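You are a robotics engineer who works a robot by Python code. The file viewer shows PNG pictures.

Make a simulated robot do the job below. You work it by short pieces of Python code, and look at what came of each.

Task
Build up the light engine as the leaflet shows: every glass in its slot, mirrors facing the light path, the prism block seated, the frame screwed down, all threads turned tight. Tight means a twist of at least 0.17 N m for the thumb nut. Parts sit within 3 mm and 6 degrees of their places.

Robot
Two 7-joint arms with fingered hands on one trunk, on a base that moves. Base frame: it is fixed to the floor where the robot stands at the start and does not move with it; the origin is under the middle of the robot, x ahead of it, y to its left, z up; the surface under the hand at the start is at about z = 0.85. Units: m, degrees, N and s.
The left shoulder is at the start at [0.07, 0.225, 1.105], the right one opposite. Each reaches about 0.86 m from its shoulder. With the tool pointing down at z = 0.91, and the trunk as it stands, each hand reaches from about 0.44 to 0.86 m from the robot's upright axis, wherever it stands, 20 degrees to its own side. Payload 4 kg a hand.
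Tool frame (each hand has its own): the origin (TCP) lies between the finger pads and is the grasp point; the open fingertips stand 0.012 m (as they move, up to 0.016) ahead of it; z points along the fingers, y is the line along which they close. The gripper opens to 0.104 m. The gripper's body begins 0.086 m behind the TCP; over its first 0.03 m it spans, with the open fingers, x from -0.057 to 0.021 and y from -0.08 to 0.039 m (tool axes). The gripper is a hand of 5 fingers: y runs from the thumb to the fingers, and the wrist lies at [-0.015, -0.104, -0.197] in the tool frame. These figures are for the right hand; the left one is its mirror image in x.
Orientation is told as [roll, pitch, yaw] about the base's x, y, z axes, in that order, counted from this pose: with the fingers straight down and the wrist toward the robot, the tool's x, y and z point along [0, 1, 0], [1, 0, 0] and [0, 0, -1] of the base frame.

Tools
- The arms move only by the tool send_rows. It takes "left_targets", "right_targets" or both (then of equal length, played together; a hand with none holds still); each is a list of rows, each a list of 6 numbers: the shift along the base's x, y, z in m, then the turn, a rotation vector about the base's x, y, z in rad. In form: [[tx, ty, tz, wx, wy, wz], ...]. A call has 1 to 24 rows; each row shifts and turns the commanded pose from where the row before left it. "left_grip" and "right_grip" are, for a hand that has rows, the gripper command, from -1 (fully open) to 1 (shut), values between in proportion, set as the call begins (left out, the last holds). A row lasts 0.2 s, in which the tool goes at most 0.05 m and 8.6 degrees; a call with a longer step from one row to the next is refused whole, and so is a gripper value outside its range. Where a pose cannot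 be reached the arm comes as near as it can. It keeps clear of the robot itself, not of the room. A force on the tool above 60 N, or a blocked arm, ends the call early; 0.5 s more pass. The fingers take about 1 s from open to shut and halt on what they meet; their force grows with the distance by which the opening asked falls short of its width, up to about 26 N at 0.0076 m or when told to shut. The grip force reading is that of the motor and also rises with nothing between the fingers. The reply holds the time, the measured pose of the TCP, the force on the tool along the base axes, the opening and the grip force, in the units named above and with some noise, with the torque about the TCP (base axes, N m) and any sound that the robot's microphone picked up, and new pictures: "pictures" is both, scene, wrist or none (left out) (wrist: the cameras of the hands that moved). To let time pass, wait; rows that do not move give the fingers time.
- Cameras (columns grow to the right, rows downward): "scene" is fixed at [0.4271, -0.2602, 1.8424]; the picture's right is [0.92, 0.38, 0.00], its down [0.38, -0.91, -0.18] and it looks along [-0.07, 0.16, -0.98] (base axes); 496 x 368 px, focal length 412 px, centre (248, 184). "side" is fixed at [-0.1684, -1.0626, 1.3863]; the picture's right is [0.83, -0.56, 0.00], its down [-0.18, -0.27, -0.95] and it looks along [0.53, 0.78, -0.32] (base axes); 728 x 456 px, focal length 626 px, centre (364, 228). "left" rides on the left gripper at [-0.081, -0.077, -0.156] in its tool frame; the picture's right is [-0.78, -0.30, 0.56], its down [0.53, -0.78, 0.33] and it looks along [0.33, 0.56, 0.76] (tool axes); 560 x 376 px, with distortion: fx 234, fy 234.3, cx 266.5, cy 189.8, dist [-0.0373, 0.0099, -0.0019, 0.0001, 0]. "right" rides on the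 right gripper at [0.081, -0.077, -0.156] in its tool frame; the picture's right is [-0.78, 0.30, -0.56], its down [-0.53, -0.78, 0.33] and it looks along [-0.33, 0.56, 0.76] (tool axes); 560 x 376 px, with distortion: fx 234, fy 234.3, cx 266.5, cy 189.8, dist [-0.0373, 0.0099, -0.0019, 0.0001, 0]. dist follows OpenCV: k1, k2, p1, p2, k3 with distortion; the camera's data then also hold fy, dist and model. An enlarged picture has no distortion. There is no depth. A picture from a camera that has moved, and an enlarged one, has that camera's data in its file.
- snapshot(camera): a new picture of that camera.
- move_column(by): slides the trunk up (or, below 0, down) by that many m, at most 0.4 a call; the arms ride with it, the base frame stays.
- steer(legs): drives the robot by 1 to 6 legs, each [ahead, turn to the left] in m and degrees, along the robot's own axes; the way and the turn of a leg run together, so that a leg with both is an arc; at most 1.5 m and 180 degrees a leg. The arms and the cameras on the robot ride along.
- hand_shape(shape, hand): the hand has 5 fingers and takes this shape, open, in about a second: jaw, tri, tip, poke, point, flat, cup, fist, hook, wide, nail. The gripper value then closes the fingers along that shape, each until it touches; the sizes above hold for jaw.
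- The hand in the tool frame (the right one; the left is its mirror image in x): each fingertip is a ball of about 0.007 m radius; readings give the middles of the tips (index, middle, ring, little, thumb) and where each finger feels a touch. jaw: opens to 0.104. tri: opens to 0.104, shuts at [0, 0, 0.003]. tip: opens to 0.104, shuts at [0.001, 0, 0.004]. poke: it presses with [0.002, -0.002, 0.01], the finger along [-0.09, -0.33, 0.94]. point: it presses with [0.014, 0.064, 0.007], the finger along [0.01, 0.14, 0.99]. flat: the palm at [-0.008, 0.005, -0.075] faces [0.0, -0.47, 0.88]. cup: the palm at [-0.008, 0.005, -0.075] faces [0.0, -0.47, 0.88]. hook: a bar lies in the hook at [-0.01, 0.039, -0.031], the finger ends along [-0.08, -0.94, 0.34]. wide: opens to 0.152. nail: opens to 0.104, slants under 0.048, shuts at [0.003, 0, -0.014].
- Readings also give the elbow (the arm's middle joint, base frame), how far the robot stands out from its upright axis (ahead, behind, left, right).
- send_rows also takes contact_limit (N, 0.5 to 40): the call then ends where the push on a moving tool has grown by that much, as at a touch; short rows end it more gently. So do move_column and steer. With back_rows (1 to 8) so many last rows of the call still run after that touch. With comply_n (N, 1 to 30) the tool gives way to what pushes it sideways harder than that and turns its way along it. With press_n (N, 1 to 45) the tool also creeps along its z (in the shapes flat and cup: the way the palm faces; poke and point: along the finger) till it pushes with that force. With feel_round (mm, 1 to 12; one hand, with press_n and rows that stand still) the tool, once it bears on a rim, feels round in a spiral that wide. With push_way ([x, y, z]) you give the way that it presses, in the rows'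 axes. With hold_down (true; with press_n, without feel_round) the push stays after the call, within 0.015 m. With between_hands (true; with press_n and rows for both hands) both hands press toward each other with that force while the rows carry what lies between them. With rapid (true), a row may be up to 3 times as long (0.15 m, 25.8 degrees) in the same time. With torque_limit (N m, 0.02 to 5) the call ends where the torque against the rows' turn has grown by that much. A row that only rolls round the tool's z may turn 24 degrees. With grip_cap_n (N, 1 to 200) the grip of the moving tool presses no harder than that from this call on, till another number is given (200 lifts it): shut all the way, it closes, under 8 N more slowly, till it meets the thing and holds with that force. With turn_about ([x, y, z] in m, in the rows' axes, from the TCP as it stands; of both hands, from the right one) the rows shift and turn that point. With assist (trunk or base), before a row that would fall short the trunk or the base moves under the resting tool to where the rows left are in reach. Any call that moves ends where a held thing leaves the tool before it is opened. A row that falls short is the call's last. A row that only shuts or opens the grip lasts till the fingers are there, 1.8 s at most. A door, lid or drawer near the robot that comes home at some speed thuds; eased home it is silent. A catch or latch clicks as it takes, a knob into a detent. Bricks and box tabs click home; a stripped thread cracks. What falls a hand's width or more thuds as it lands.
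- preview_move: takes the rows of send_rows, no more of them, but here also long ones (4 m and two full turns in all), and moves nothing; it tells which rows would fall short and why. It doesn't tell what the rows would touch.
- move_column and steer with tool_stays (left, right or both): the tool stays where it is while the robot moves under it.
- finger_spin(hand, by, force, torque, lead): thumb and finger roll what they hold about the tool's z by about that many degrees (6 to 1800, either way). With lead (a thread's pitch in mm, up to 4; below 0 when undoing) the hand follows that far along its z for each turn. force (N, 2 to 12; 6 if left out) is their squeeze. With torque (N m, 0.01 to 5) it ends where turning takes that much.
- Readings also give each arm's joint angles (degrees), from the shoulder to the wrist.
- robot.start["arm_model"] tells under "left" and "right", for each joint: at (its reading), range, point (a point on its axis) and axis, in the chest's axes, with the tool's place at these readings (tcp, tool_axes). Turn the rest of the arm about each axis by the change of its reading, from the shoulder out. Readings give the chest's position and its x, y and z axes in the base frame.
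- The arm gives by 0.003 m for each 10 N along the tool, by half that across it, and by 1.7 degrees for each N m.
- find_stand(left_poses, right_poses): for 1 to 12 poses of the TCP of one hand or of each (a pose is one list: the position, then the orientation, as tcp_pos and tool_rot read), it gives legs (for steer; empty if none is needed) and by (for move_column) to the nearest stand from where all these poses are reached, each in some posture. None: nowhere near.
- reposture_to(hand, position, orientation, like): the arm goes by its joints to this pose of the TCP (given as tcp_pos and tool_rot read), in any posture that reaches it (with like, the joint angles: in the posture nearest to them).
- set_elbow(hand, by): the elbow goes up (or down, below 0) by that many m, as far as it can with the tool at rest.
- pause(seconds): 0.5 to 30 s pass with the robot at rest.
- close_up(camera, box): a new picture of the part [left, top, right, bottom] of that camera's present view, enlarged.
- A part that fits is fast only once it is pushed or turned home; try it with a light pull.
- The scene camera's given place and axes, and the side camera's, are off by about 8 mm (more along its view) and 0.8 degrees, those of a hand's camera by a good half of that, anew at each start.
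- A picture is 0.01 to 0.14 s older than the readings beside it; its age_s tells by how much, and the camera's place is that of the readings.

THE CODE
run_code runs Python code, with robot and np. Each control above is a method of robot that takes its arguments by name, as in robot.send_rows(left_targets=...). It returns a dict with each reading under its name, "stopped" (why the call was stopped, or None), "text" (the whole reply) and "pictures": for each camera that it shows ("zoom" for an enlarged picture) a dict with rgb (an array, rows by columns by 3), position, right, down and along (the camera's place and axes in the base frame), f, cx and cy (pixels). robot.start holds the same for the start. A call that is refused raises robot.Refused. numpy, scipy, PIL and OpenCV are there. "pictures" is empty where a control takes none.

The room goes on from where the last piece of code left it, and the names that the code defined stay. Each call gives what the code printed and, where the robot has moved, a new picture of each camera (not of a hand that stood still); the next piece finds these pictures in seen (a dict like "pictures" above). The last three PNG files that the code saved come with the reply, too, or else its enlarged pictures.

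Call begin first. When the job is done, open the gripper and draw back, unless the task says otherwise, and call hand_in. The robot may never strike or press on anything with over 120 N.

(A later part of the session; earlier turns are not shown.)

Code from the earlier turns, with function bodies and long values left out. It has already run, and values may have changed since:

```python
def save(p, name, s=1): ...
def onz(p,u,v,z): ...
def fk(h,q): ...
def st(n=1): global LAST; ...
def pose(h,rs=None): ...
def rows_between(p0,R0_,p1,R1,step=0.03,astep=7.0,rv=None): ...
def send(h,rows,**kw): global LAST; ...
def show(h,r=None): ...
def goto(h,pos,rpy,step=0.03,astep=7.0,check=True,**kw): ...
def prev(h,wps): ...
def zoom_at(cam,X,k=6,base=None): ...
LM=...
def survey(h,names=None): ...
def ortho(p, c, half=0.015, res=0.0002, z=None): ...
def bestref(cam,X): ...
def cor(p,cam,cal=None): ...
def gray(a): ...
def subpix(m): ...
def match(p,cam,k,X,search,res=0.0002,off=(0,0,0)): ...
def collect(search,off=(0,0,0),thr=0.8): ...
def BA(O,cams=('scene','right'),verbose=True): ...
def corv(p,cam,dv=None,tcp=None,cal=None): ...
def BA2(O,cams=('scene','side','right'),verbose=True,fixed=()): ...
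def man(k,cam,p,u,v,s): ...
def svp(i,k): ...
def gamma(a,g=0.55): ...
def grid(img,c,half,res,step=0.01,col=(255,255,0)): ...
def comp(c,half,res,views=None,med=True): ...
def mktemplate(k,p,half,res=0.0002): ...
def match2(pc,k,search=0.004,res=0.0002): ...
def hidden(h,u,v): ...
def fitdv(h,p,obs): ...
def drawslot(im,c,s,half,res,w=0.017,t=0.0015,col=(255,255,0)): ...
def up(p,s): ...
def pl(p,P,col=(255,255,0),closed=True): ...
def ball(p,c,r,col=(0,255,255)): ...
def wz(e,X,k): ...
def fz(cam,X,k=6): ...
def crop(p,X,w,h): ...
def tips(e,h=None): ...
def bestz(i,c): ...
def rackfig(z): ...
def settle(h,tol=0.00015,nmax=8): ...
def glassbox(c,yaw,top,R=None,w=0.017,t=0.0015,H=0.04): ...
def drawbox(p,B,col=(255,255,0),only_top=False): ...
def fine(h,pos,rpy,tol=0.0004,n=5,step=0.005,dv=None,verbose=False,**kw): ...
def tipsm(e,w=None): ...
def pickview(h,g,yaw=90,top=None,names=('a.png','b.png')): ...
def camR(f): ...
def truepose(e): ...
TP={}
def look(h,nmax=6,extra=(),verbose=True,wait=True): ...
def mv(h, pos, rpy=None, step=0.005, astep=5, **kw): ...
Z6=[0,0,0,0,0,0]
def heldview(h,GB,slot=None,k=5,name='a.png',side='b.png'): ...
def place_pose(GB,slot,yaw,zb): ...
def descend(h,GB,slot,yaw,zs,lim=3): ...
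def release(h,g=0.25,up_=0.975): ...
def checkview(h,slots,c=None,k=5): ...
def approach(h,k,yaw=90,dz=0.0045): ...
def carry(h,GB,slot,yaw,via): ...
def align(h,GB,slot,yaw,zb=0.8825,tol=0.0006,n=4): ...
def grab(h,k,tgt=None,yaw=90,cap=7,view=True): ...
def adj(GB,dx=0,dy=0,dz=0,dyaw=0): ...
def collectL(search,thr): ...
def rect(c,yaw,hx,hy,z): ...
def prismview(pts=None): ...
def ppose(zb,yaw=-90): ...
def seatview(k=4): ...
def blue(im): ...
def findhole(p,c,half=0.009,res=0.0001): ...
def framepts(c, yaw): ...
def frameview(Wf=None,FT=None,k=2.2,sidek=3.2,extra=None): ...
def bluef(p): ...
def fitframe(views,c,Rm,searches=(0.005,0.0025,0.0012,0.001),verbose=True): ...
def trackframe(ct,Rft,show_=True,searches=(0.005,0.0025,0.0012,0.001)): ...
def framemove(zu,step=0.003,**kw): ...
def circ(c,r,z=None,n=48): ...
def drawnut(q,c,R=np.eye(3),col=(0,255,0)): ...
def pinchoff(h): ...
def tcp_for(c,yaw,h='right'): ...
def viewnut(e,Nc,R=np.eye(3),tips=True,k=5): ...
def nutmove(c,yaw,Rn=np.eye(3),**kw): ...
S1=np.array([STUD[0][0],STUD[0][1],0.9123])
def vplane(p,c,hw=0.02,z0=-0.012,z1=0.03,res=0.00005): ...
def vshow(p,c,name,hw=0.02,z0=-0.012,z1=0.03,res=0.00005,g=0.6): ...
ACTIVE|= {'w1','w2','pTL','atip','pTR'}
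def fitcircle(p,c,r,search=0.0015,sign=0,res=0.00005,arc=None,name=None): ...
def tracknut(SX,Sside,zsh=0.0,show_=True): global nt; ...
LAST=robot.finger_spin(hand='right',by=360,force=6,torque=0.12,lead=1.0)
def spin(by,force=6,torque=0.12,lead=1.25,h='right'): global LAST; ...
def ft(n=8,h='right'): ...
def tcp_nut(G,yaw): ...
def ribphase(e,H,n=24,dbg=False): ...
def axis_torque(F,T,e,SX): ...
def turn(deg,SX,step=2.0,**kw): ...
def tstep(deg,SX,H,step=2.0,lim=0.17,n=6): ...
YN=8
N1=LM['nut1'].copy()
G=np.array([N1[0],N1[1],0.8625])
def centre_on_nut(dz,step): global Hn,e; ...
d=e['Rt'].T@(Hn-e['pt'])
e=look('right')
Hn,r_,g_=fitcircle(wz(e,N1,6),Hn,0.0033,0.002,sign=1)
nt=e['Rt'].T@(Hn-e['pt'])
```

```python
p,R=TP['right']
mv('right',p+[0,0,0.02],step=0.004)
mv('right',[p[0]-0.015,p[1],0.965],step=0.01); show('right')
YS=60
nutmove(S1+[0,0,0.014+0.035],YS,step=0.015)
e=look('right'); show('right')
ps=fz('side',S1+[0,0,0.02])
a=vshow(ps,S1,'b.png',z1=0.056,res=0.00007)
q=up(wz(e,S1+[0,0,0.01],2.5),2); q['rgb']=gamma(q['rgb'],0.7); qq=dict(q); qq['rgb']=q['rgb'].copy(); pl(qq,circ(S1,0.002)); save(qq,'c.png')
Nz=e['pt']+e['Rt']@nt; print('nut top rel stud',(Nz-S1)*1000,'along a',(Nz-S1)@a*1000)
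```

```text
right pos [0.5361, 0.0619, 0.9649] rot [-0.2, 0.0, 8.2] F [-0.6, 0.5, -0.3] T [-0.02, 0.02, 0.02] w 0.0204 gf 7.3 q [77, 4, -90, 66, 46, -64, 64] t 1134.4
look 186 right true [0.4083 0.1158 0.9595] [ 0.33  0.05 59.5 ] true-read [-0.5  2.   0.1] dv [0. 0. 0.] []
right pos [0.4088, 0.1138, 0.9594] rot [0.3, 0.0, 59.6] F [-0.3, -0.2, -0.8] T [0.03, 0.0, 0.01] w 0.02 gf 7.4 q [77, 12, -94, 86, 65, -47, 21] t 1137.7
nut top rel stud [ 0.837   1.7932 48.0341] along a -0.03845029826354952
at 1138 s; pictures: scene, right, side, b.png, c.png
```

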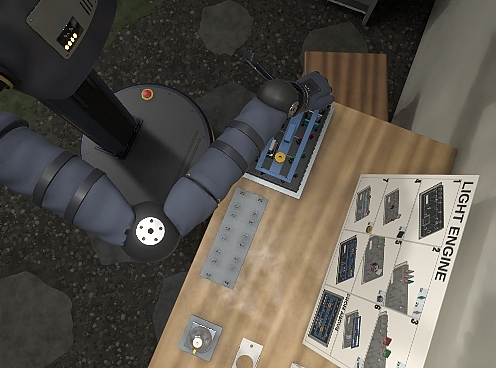

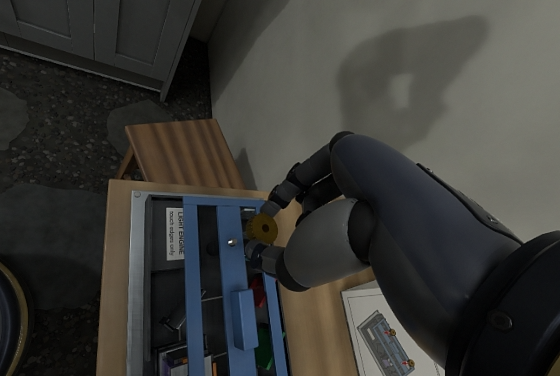

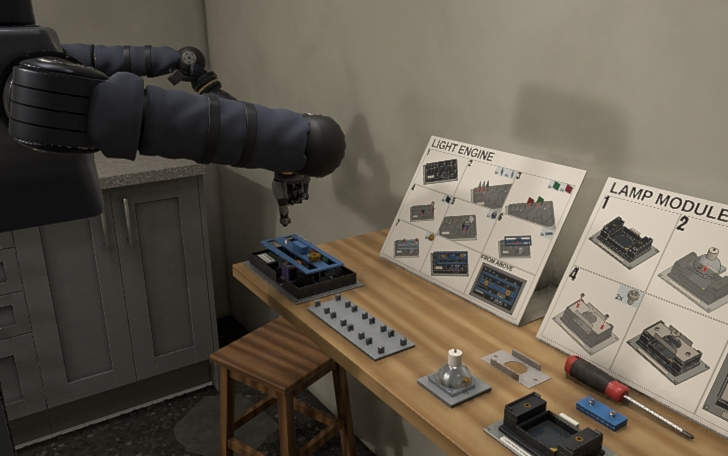

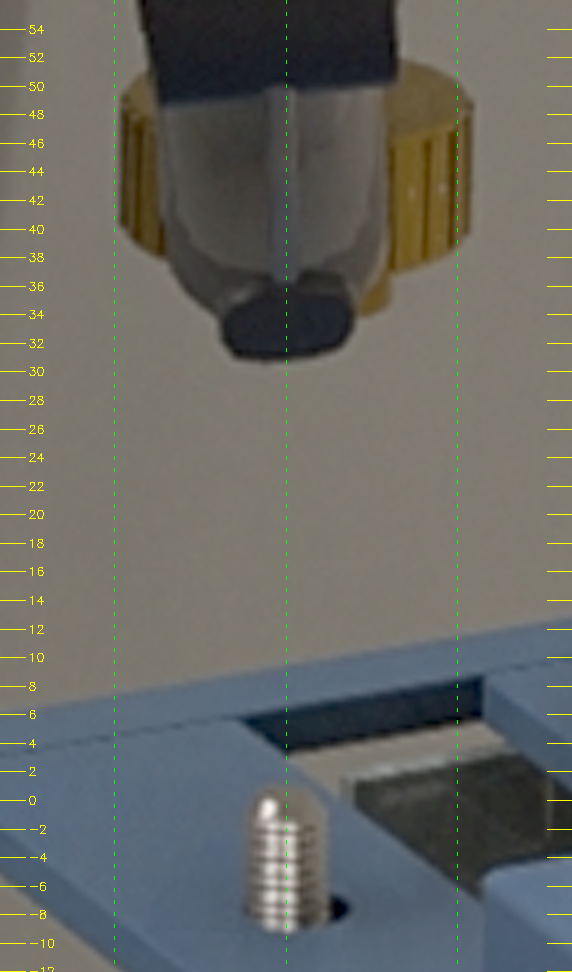

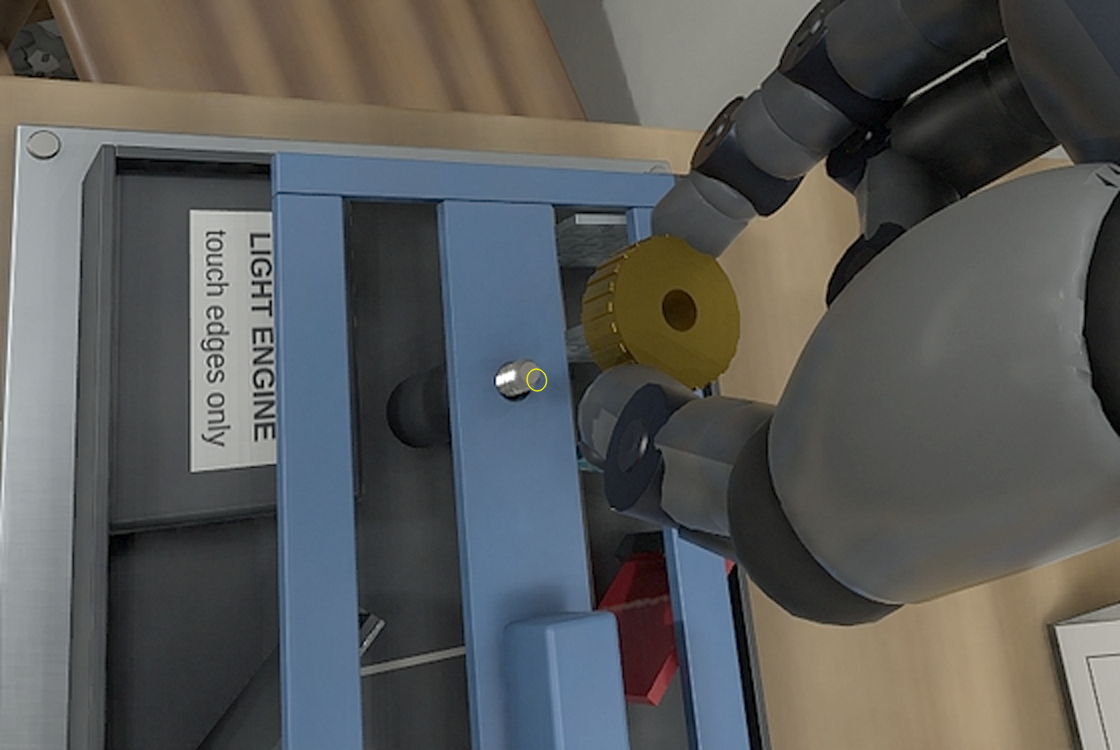

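```python
new={'w3':(343,197,0.9044),'w4':(440,200,0.9044),'lb1':(191,210,0.874),'lb2':(191,472,0.874),'lb3':(216,330,0.874),'w5':(275,193,0.9044)}
for k,(u,v,z) in new.items():
    LM[k]=onz(q,u,v,z); mktemplate(k,wz(e,LM[k],4),0.004)
ACTIVE_R=set(ACTIVE); ACTIVE.clear(); ACTIVE|={'w3','w4','lb1','lb2','lb3'}
Nz=np.array([Nz[0],Nz[1],0.9123+0.0487])
H,r_,g_=fitcircle(wz(e,Nz,6),Nz,0.0033,sign=1); print('hole',H,r_,g_)
Sg=onz(q,533,375,0.9123)
Sx,r_,g_=fitcircle(wz(e,Sg,6),Sg,0.0019,0.0006,sign=0,name='c.png'); print('stud',Sx,r_,g_,Sg)
print('hole-stud',(H-Sx)*1000,'along a',(H-Sx)@a*1000, 'nt',e['Rt'].T@(H-e['pt']))
nt=e['Rt'].T@(H-e['pt']); SX1=Sx.copy()
nutmove(SX1+[0,0,0.014+0.012],YS,step=0.005,contact_limit=2.5)
e,H=tracknut(SX1,S1,show_=False)
nutmove(SX1+[0,0,0.014+0.003],YS,step=0.003,contact_limit=2)
e,H=tracknut(SX1,S1); show('right')
```

```text
hole [0.4076 0.1162 0.961 ] 0.003302829944182357 1.0
stud [0.4062 0.1145 0.9123] 0.0019736908936332023 1.0 [0.4068 0.1142 0.9123]
hole-stud [ 1.3982  1.6265 48.7   ] along a 0.5388158919008468 nt [ 0.0008 -0.0001 -0.0015]
look 187 right true [0.4058 0.1138 0.9372] [ 0.3   0.09 59.98] true-read [-1.3 -0.1 -0.1] dv [-1.   0.9  0.3] ['w3', 'w4', 'lb2', 'lb3', 'lb1']
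  hole-stud mm [-1.1  -0.41 26.45] r 3.3 q 1.0 nt [ 0.8  -0.08 -1.52]
look 188 right true [0.4065 0.115  0.9282] [-0.39 -0.06 60.02] true-read [-1.6  1.4  0.4] dv [ 0.2  1.5 -0. ] ['w3', 'w4', 'lb2', 'lb3', 'lb1']
  hole-stud mm [-0.78  0.1  17.44] r 3.33 q 1.0 nt [ 0.73 -0.85 -1.52]
  along a -0.75
right pos [0.4081, 0.1136, 0.9278] rot [-0.4, 0.0, 60.0] F [-0.7, 0.2, -0.2] T [0.02, -0.01, 0.03] w 0.0206 gf 7.0 q [74, 12, -95, 84, 62, -45, 20] t 1141.2
at 1141 s; pictures: scene, right, side, c.png, b.png, a.png
```

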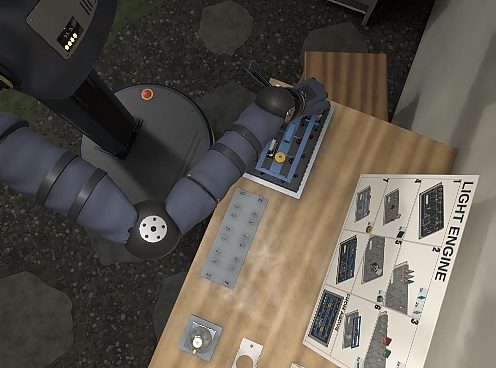

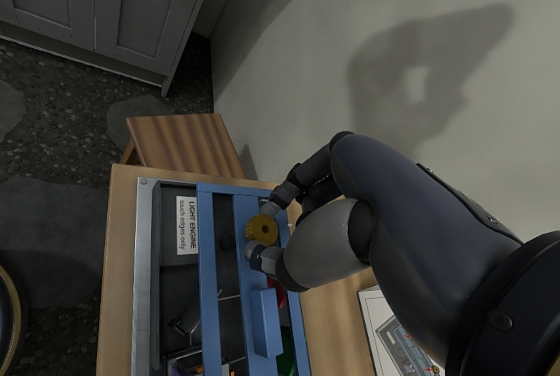

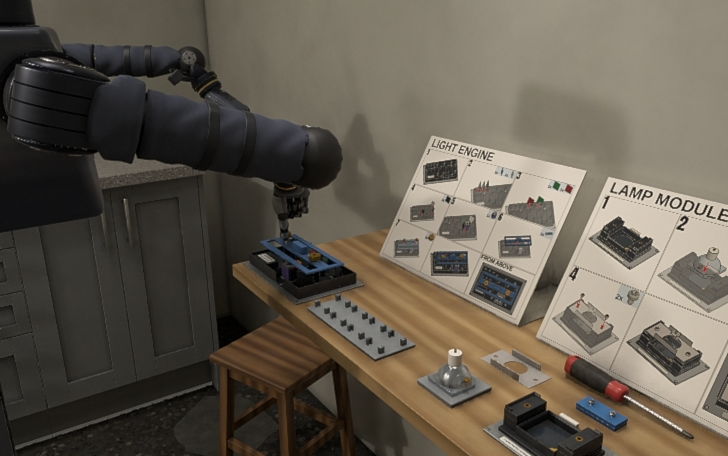

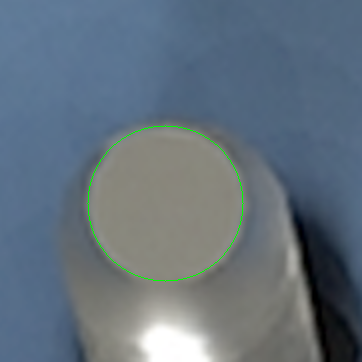

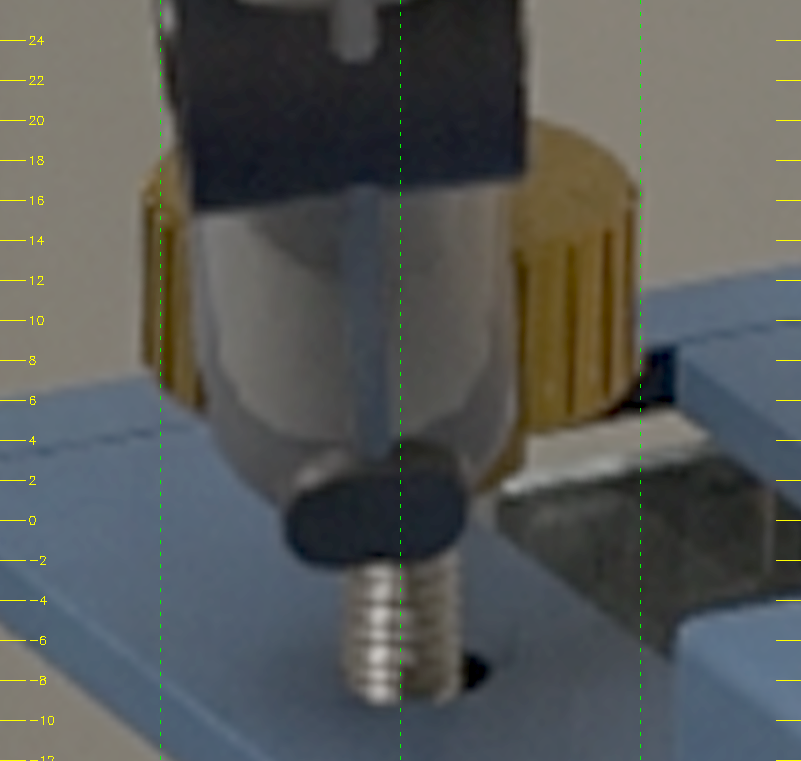

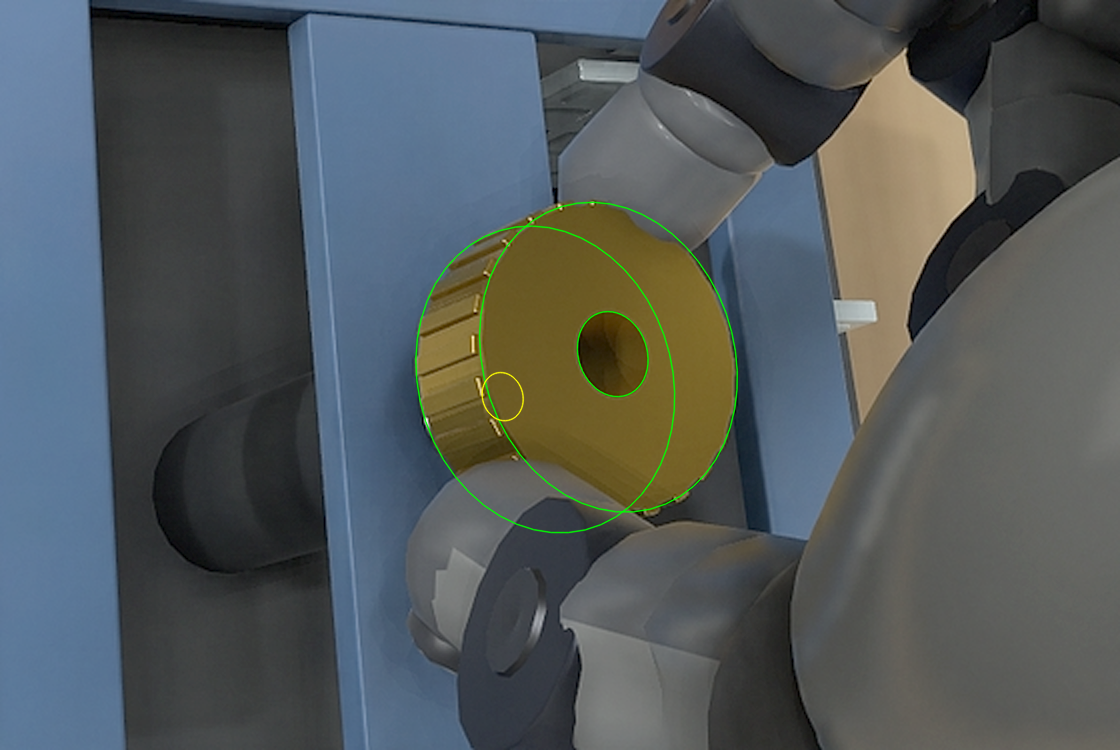

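```python
s=nutmove(SX1+[-0.0001,0,0.014+0.001],YS,step=0.001,contact_limit=2)
e,H=tracknut(SX1,S1,show_=False)
s=nutmove(SX1+[-0.0001,0,0.014-0.006],YS,step=0.0008,contact_limit=2); show('right')
e,H=tracknut(SX1,S1); show('right'); print(LAST['right_mean force'])
```

```text
look 189 right true [0.4075 0.1143 0.9256] [ 0.03  0.05 59.99] true-read [-0.4  1.  -0.5] dv [-2.   0.9 -1.1] ['w3', 'w4', 'lb2', 'lb3', 'lb1']
  hole-stud mm [ 0.35 -0.64 14.78] r 3.32 q 1.0 nt [ 0.61 -0.86 -1.52]
STOPPED stopped in row 9 (right hand): the force on the tool changed by as much as was asked; the commanded pose now lies on the row's line, as far along as the tool got
right pos [0.4085, 0.114, 0.9201] rot [0.0, 0.0, 60.1] F [0.0, -0.1, 1.8] T [-0.02, -0.04, -0.04] w 0.0211 gf 6.8 q [73, 11, -95, 83, 62, -44, 19] t 1144.9
look 190 right true [0.4073 0.1151 0.9207] [ 0.07  0.07 60.01] true-read [-1.2  1.1  0.6] dv [-2.   0.8  0.5] ['w3', 'w4', 'lb2', 'lb3', 'lb1']
  hole-stud mm [ 0.09 -0.06  9.91] r 3.35 q 1.0 nt [ 0.6  -1.05 -1.52]
  along a 0.11
right pos [0.4085, 0.114, 0.9201] rot [0.0, 0.0, 60.1] F [0.3, -0.5, 1.0] T [0.04, 0.0, -0.01] w 0.0211 gf 7.6 q [73, 11, -95, 83, 62, -44, 19] t 1145.4
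[-0.54, -0.05, 0.65]
at 1145 s; pictures: scene, right, side, b.png, a.png
```

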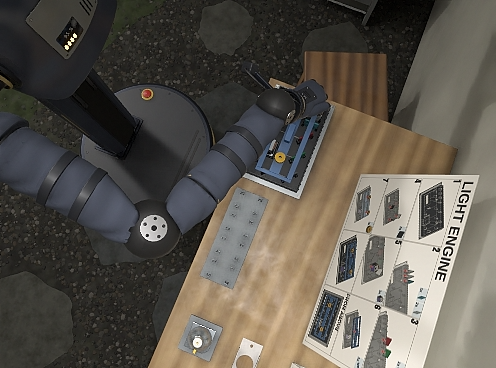

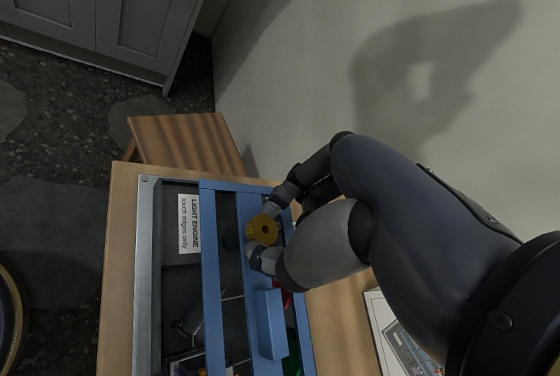

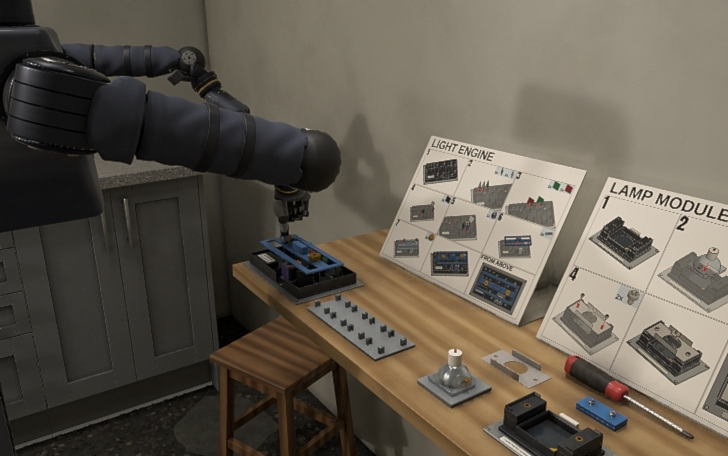

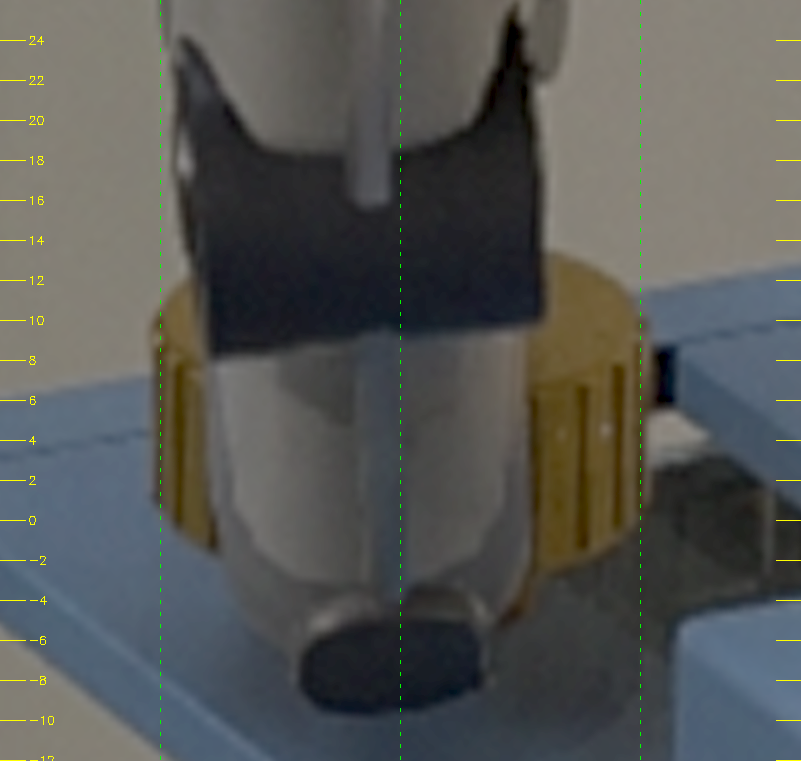

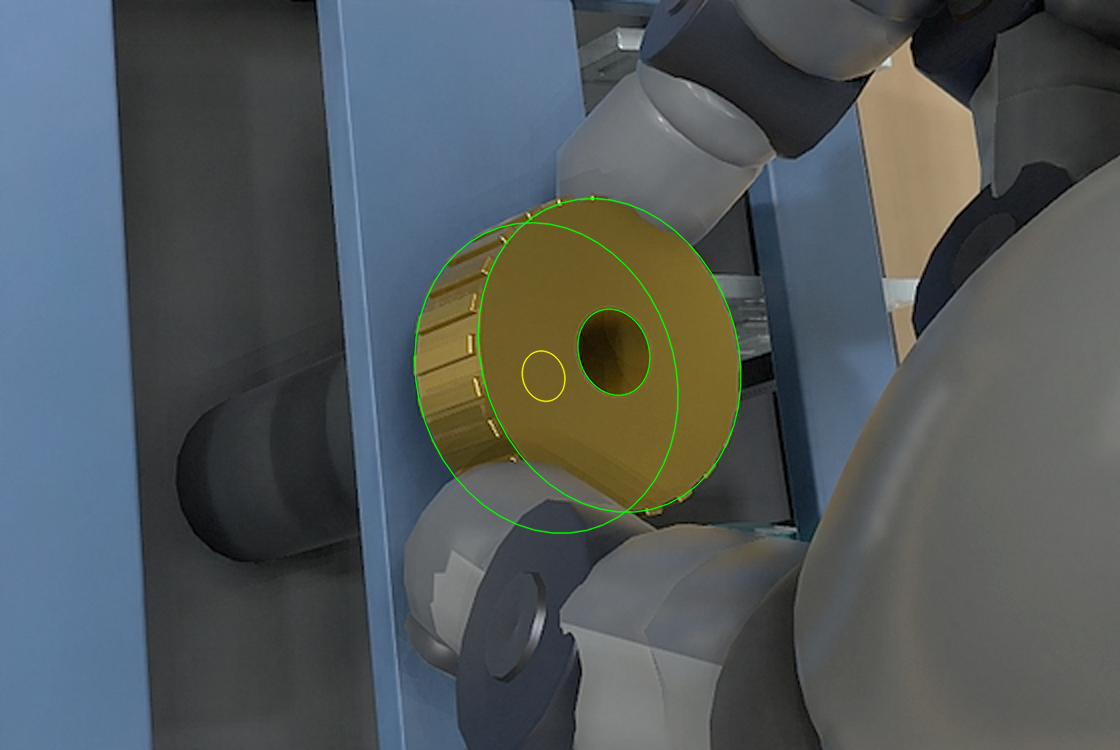

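```python
spin(720,6,0.10,1.25)
e,H=tracknut(SX1,S1); show('right'); print(LAST['right_mean force'])
```

```text
stopped: None
['time: 1179.5', 'right_tcp_pos: [0.4087, 0.1142, 0.9186]', 'right_tool_rot: [0.0, 0.1, 60.1]', 'right_ft_force: [-0.1, 0.1, -0.1]', 'right_wrist_torque: [0.02, -0.01, 0.02]', 'right_grip_width: 0.0282', 'right_finger_force: 0.0', 'right_fingertips: [[0.0069, 0.0185, 0.0045], [-0.0093, -0.0025, -0.0507], [-0.0252, -0.0049, -0.0604], [-0.0372, -0.0073, -0.0648], [-0.007, -0.0209, 0.003]]', 'fingers rolled: 721.0', 'strokes: 17']
look 191 right true [0.4075 0.1151 0.9188] [ 0.03  0.03 60.02] true-read [-1.3  0.9  0.2] dv [-0.5  0.3 -0.7] ['w3', 'w4', 'lb2', 'lb3', 'lb1']
  hole-stud mm [-0.28 -0.2   8.  ] r 3.34 q 1.0 nt [ 0.98 -1.48 -1.52]
  along a -0.16
right pos [0.4088, 0.1142, 0.9186] rot [0.0, 0.1, 60.1] F [0.6, -0.2, 0.2] T [0.01, -0.05, 0.01] w 0.0304 gf 0.0 q [72, 11, -95, 82, 62, -44, 19] t 1180.0
[-0.29, 0.02, 0.0]
at 1180 s; pictures: scene, right, side, b.png, a.png
```

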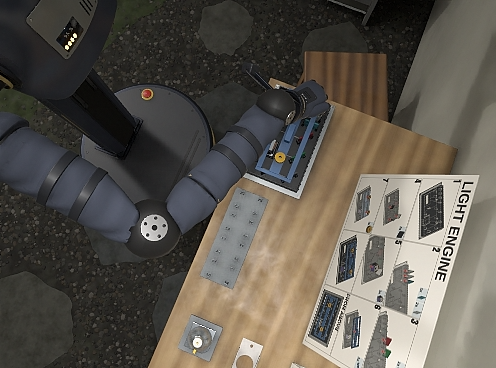

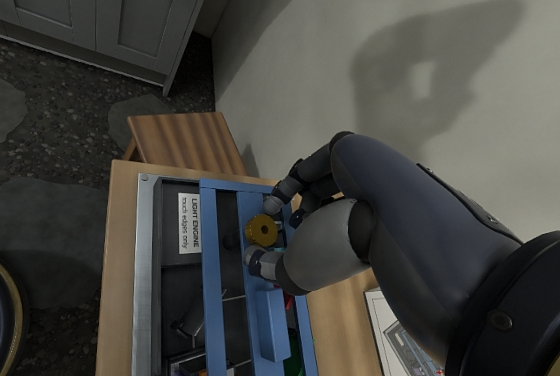

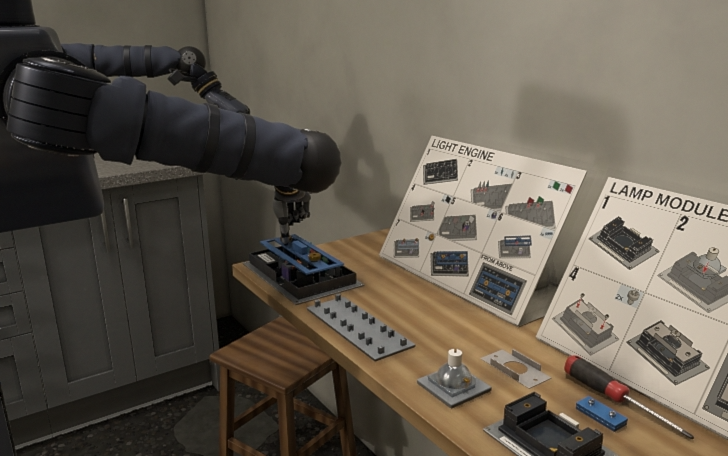

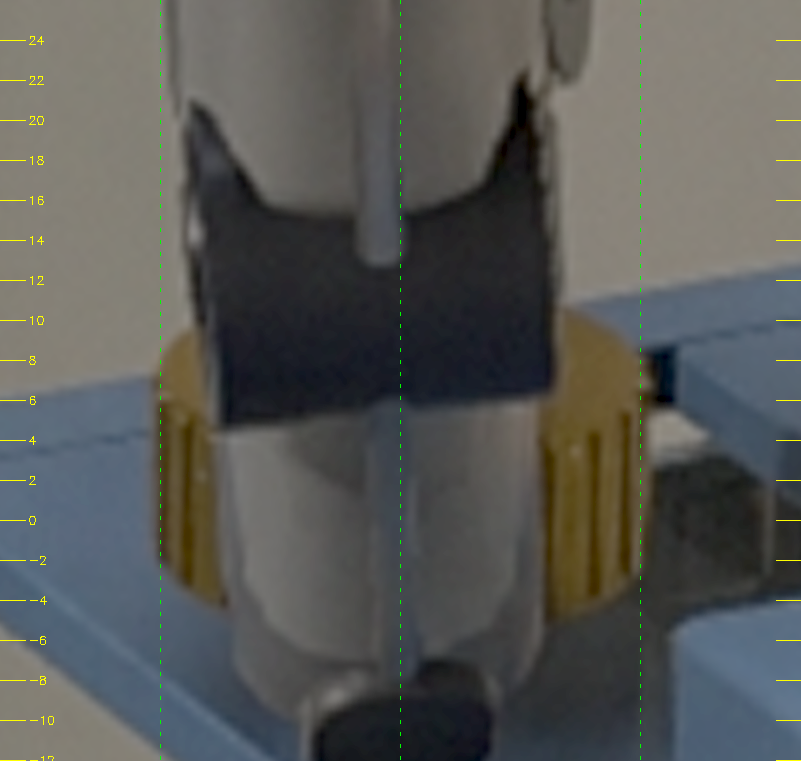

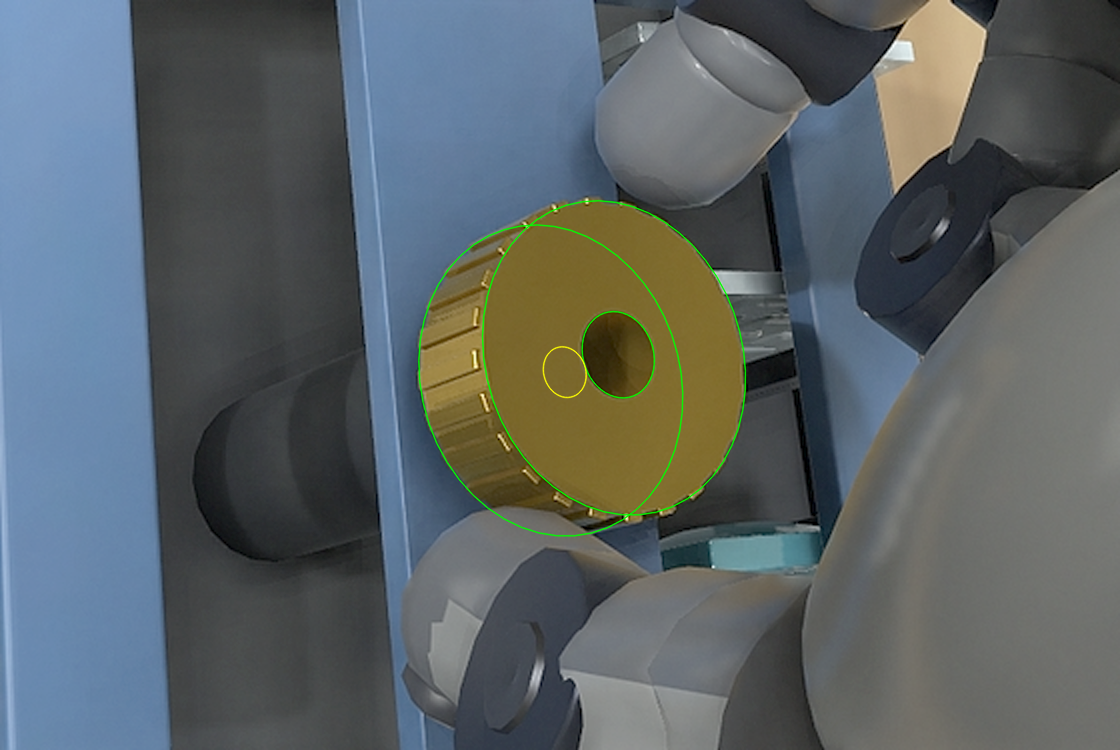

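```python
spin(620,6,0.10,1.25)
send('right',[Z6]*4,grip=0.38)
e=look('right'); show('right')
Nz=np.array([SX1[0],SX1[1],0.9123+0.0058])
H,r_,g_=fitcircle(wz(e,Nz,6),Nz,0.0033,sign=1); print((H-SX1)*1000,'axis in tool',np.round(e['Rt'].T@(H-e['pt'])*1000,2))
vshow(fz('side',S1),S1,'b.png',z0=-0.018,z1=0.02)
q=up(wz(e,H-[0,0,0.008],5),2); q['rgb']=gamma(q['rgb'],0.7); save(q,'a.png')
```

```text
stopped: the twist at the wrist rose to the torque asked for
['time: 1223.1', 'right_tcp_pos: [0.4088, 0.1143, 0.9121]', 'right_tool_rot: [0.5, -0.3, 3.0]', 'right_ft_force: [-0.1, 1.1, 0.3]', 'right_mean force: [0.03, -0.04, 0.07]', 'right_wrist_torque: [0.0, 0.0, 0.0]', 'right_grip_width: 0.03', 'right_finger_force: 0.0', 'right_fingertips: [[0.0007, 0.0209, 0.003], [-0.0087, -0.0049, -0.0478], [-0.025, -0.0071, -0.0545], [-0.0366, -0.0076, -0.0622], [0.0, -0.0217, 0.0026]]', 'fingers rolled: 519.0', 'strokes: 13', 'stopped: the twist at the wrist rose to the torque asked for']
look 192 right true [0.4079 0.1153 0.9125] [ 0.48 -0.28  3.1 ] true-read [-1.   1.   0.4] dv [-0.5  0.7  0.2] ['w3', 'w4', 'lb1', 'lb3']
right pos [0.4089, 0.1143, 0.9121] rot [0.4, -0.3, 3.0] F [0.4, -0.1, -0.9] T [-0.01, 0.0, 0.03] w 0.0328 gf 0.2 q [62, 1, -87, 84, 25, -82, 82] t 1224.6
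[ 0.1963 -0.3367  5.8   ] axis in tool [-0.99 -1.49 -5.64]
at 1225 s; pictures: scene, right, side, b.png, a.png
```

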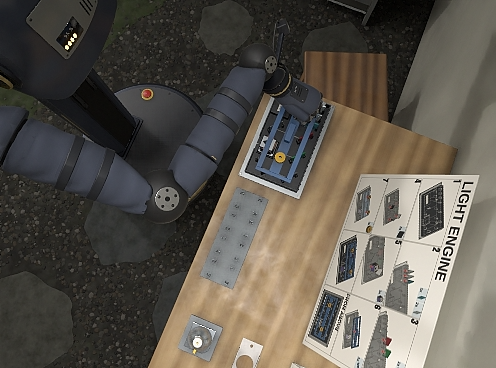

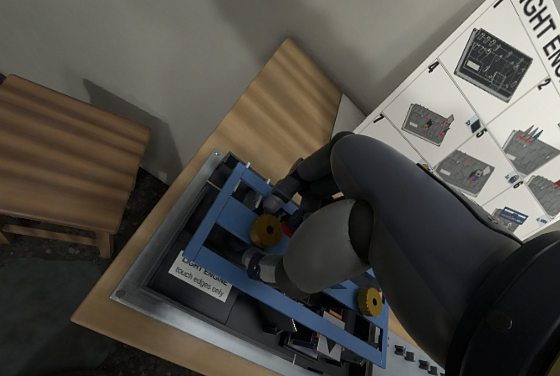

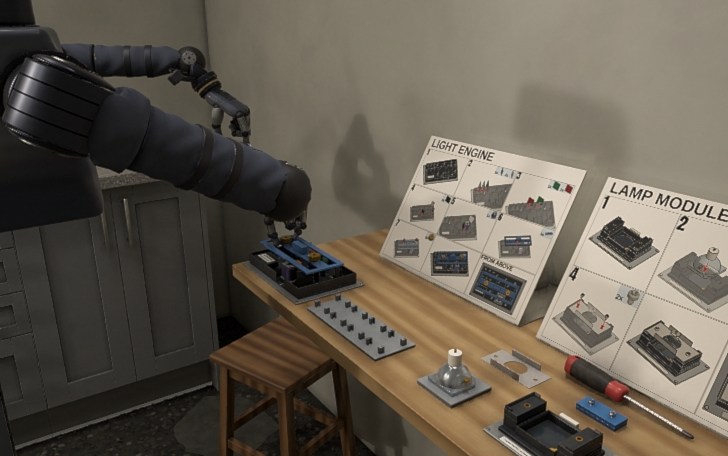

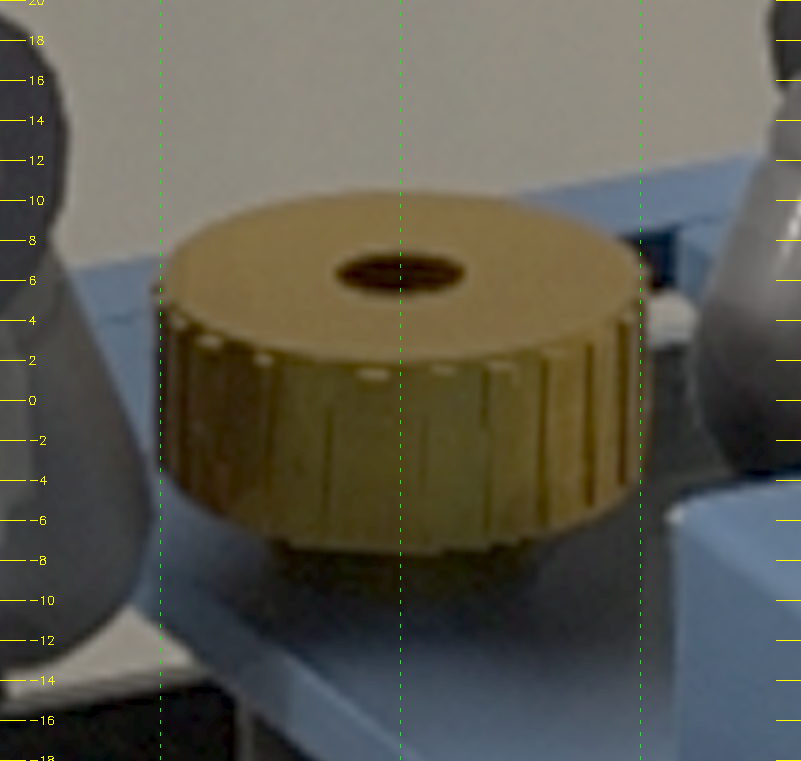

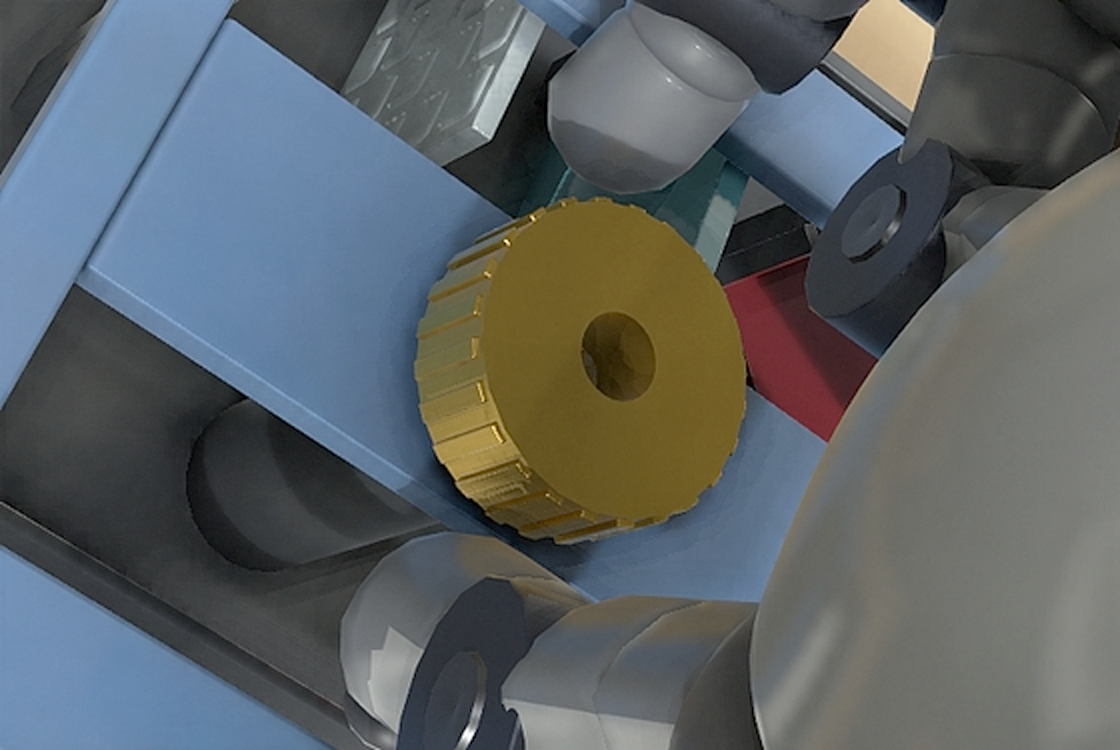

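```python
p,R=TP['right']
mv('right',p+[0,0,0.022],step=0.003,contact_limit=3)
YT=55
G=np.array([SX1[0],SX1[1],0.9123+0.0059-0.0034])
mv('right',tcp_nut(G+[0,0,0.018],YT),[0,0,YT],step=0.005,astep=5)
e=look('right')
mv('right',tcp_nut(G,YT),[0,0,YT],step=0.003,contact_limit=2.5)
e=look('right')
H=np.array([SX1[0],SX1[1],0.9123+0.0059])
d=e['Rt'].T@(H-e['pt']); print('axis in tool',np.round(d*1000,2))
if abs(d[0]-0.0011)>0.0006 or abs(d[1]+0.0012)>0.001 or abs(d[2]+0.0017)>0.001:
    mv('right',tcp_nut(G,YT),[0,0,YT],step=0.002); e=look('right'); d=e['Rt'].T@(H-e['pt']); print('axis in tool',np.round(d*1000,2))
F0,T0,sd=ft(8); print('zero',F0,T0,sd)
print('rib',ribphase(e,H)); show('right')
q=up(wz(e,H-[0,0,0.008],5),2); q['rgb']=gamma(q['rgb'],0.7); save(q,'a.png')
```

```text
look 193 right true [0.4085 0.1157 0.9343] [-0.01 -0.08 55.01] true-read [-2.3  1.2  0.6] dv [-1.4  1.   0. ] ['w3', 'w4', 'lb2', 'lb3', 'lb1']
look 194 right true [0.408  0.1151 0.9162] [-0.03 -0.11 54.97] true-read [-0.7  1.8  0.2] dv [-0.4  1.4 -0.2] ['w3', 'w4', 'lb2', 'lb3', 'lb1']
axis in tool [ 1.13 -1.46 -2.01]
zero [-0.01   -0.0638  0.0513] [-0.0088  0.0013  0.0075] [0.0037 0.0065 0.0072]
rib -1.8284622748339505
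right pos [0.4086, 0.1133, 0.9161] rot [-0.2, -0.1, 54.9] F [-0.1, -0.1, 0.5] T [-0.01, -0.03, 0.01] w 0.0328 gf 0.0 q [68, 11, -90, 84, 54, -49, 25] t 1235.9
at 1236 s; pictures: scene, right, side, a.png
```

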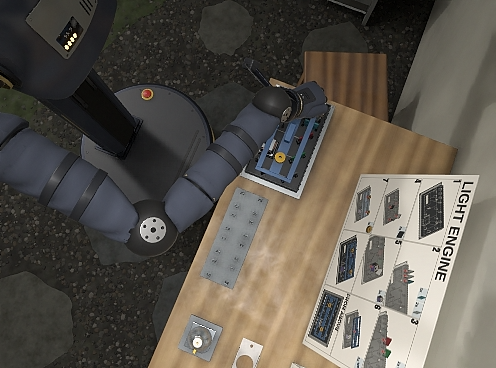

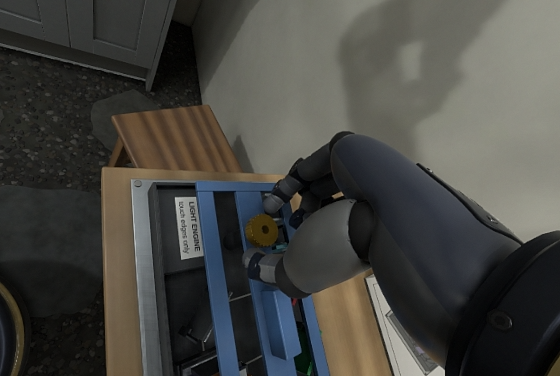

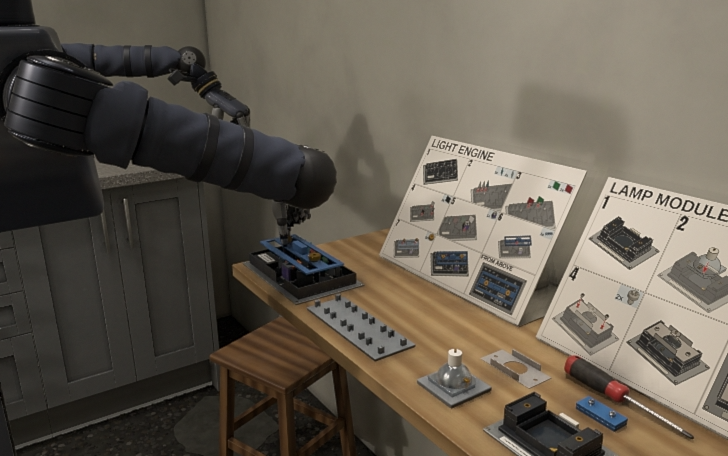

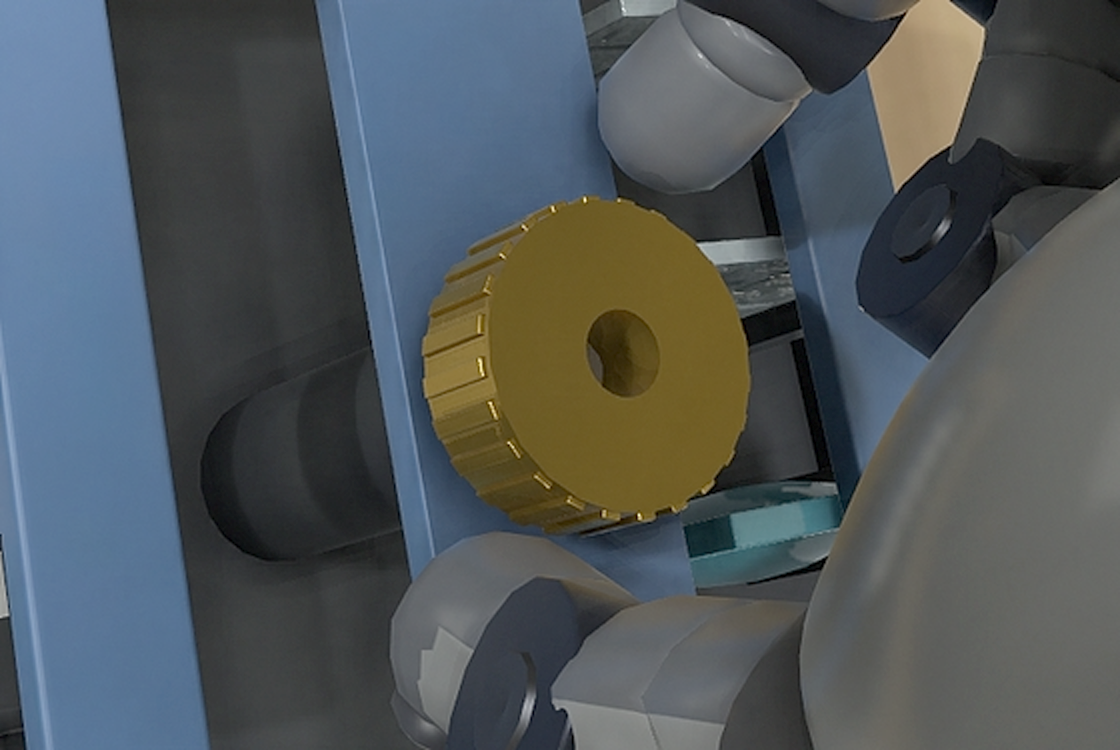

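```python
send('right',[Z6]*8,grip=1,grip_cap_n=26)
F,T,sd=ft(4); print(F,T); e=look('right'); print('rib',ribphase(e,H))
Tm=0
for i in range(9):
    e,stp,Tm=tstep(7 if Tm<0.2 else 4,SX1,H,2.0,0.2 if Tm<0.1 else 0.14)
    if stp or Tm>0.23: break
q=up(wz(e,H-[0,0,0.008],5),2); q['rgb']=gamma(q['rgb'],0.7); save(q,'a.png')
vshow(fz('side',S1),S1,'b.png',z0=-0.018,z1=0.02)
```

```text
[ 1.4875 -0.845   0.3375] [ 0.005  -0.0125 -0.02  ]
look 195 right true [0.4084 0.1148 0.9163] [-0.01 -0.13 54.91] true-read [-0.6  1.9  1.5] dv [-0.4  1.5 -0.2] ['w3', 'w4', 'lb2', 'lb3', 'lb1']
rib -1.7229333986977649
yaw 48.04 T [0.03, 0.05, 0.05, 0.07, 0.03, 0.02, 0.04] mean 0.041 F [ 1.7 -0.7 -0.4] rib -1.75 w 0.0163 gf 26.2 x tips -0.0007 0.0002 axis in tool [ 1.1 -0.6 -1.8] []
yaw 41.11 T [0.08, 0.07, 0.12, 0.14, 0.12, 0.1, 0.14] mean 0.11 F [ 1.1  0.9 -2.4] rib -5.56 w 0.0166 gf 26.2 x tips 0.0016 0.0016 axis in tool [ 1.7 -0.6 -1.9] []
yaw 34.07 T [0.15, 0.11, 0.16, 0.14, 0.14, 0.14, 0.18] mean 0.146 F [-1.2 -1.  -0.8] rib 4.41 w 0.0165 gf 25.9 x tips 0.0016 0.0005 axis in tool [ 1.2 -0.8 -1.4] []
yaw 27.34 T [0.12, 0.15, 0.11, 0.17, 0.14, 0.17, 0.17] mean 0.147 F [ 1.1  1.  -1.1] rib 0.21 w 0.0161 gf 26.5 x tips -0.0005 -0.0001 axis in tool [ 0.5 -0.4 -1.3] []
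yaw 20.51 T [0.17, 0.22, 0.17, 0.19, 0.19, 0.18, 0.19] mean 0.187 F [-1.2 -0.4 -1. ] rib -6.46 w 0.0158 gf 26.4 x tips -0.0005 -0.0002 axis in tool [ 0.6 -0.8 -1.1] []
yaw 13.4 T [0.2, 0.16, 0.21, 0.18, 0.15, 0.22, 0.14] mean 0.18 F [-1.5  0.2 -1. ] rib 3.29 w 0.0157 gf 26.0 x tips 0.001 -0.0002 axis in tool [ 0.8 -0.8 -1.4] []
yaw 6.42 T [0.19, 0.23, 0.22, 0.21, 0.21, 0.19, 0.22] mean 0.21 F [-0.8 -1.3 -1. ] rib -2.49 w 0.0157 gf 26.0 x tips 0.0002 -0.0003 axis in tool [ 0.5 -0.6 -1.2] []
yaw 2.5 T [0.2, 0.21, 0.23, 0.22, 0.21, 0.23, 0.25] mean 0.221 F [-0.7 -0.5 -0.2] rib -4.16 w 0.0156 gf 25.8 x tips 0.0002 -0.0009 axis in tool [ 0.4 -0.6 -1.8] []
yaw -1.61 T [0.2, 0.24, 0.24, 0.26, 0.26, 0.26, 0.19] mean 0.236 F [-0.8 -1.   0.4] rib 5.65 w 0.0157 gf 25.9 x tips 0.0009 0.0021 axis in tool [ 0.7 -0.5 -1.5] []
at 1283 s; pictures: scene, right, side, a.png, b.png
```

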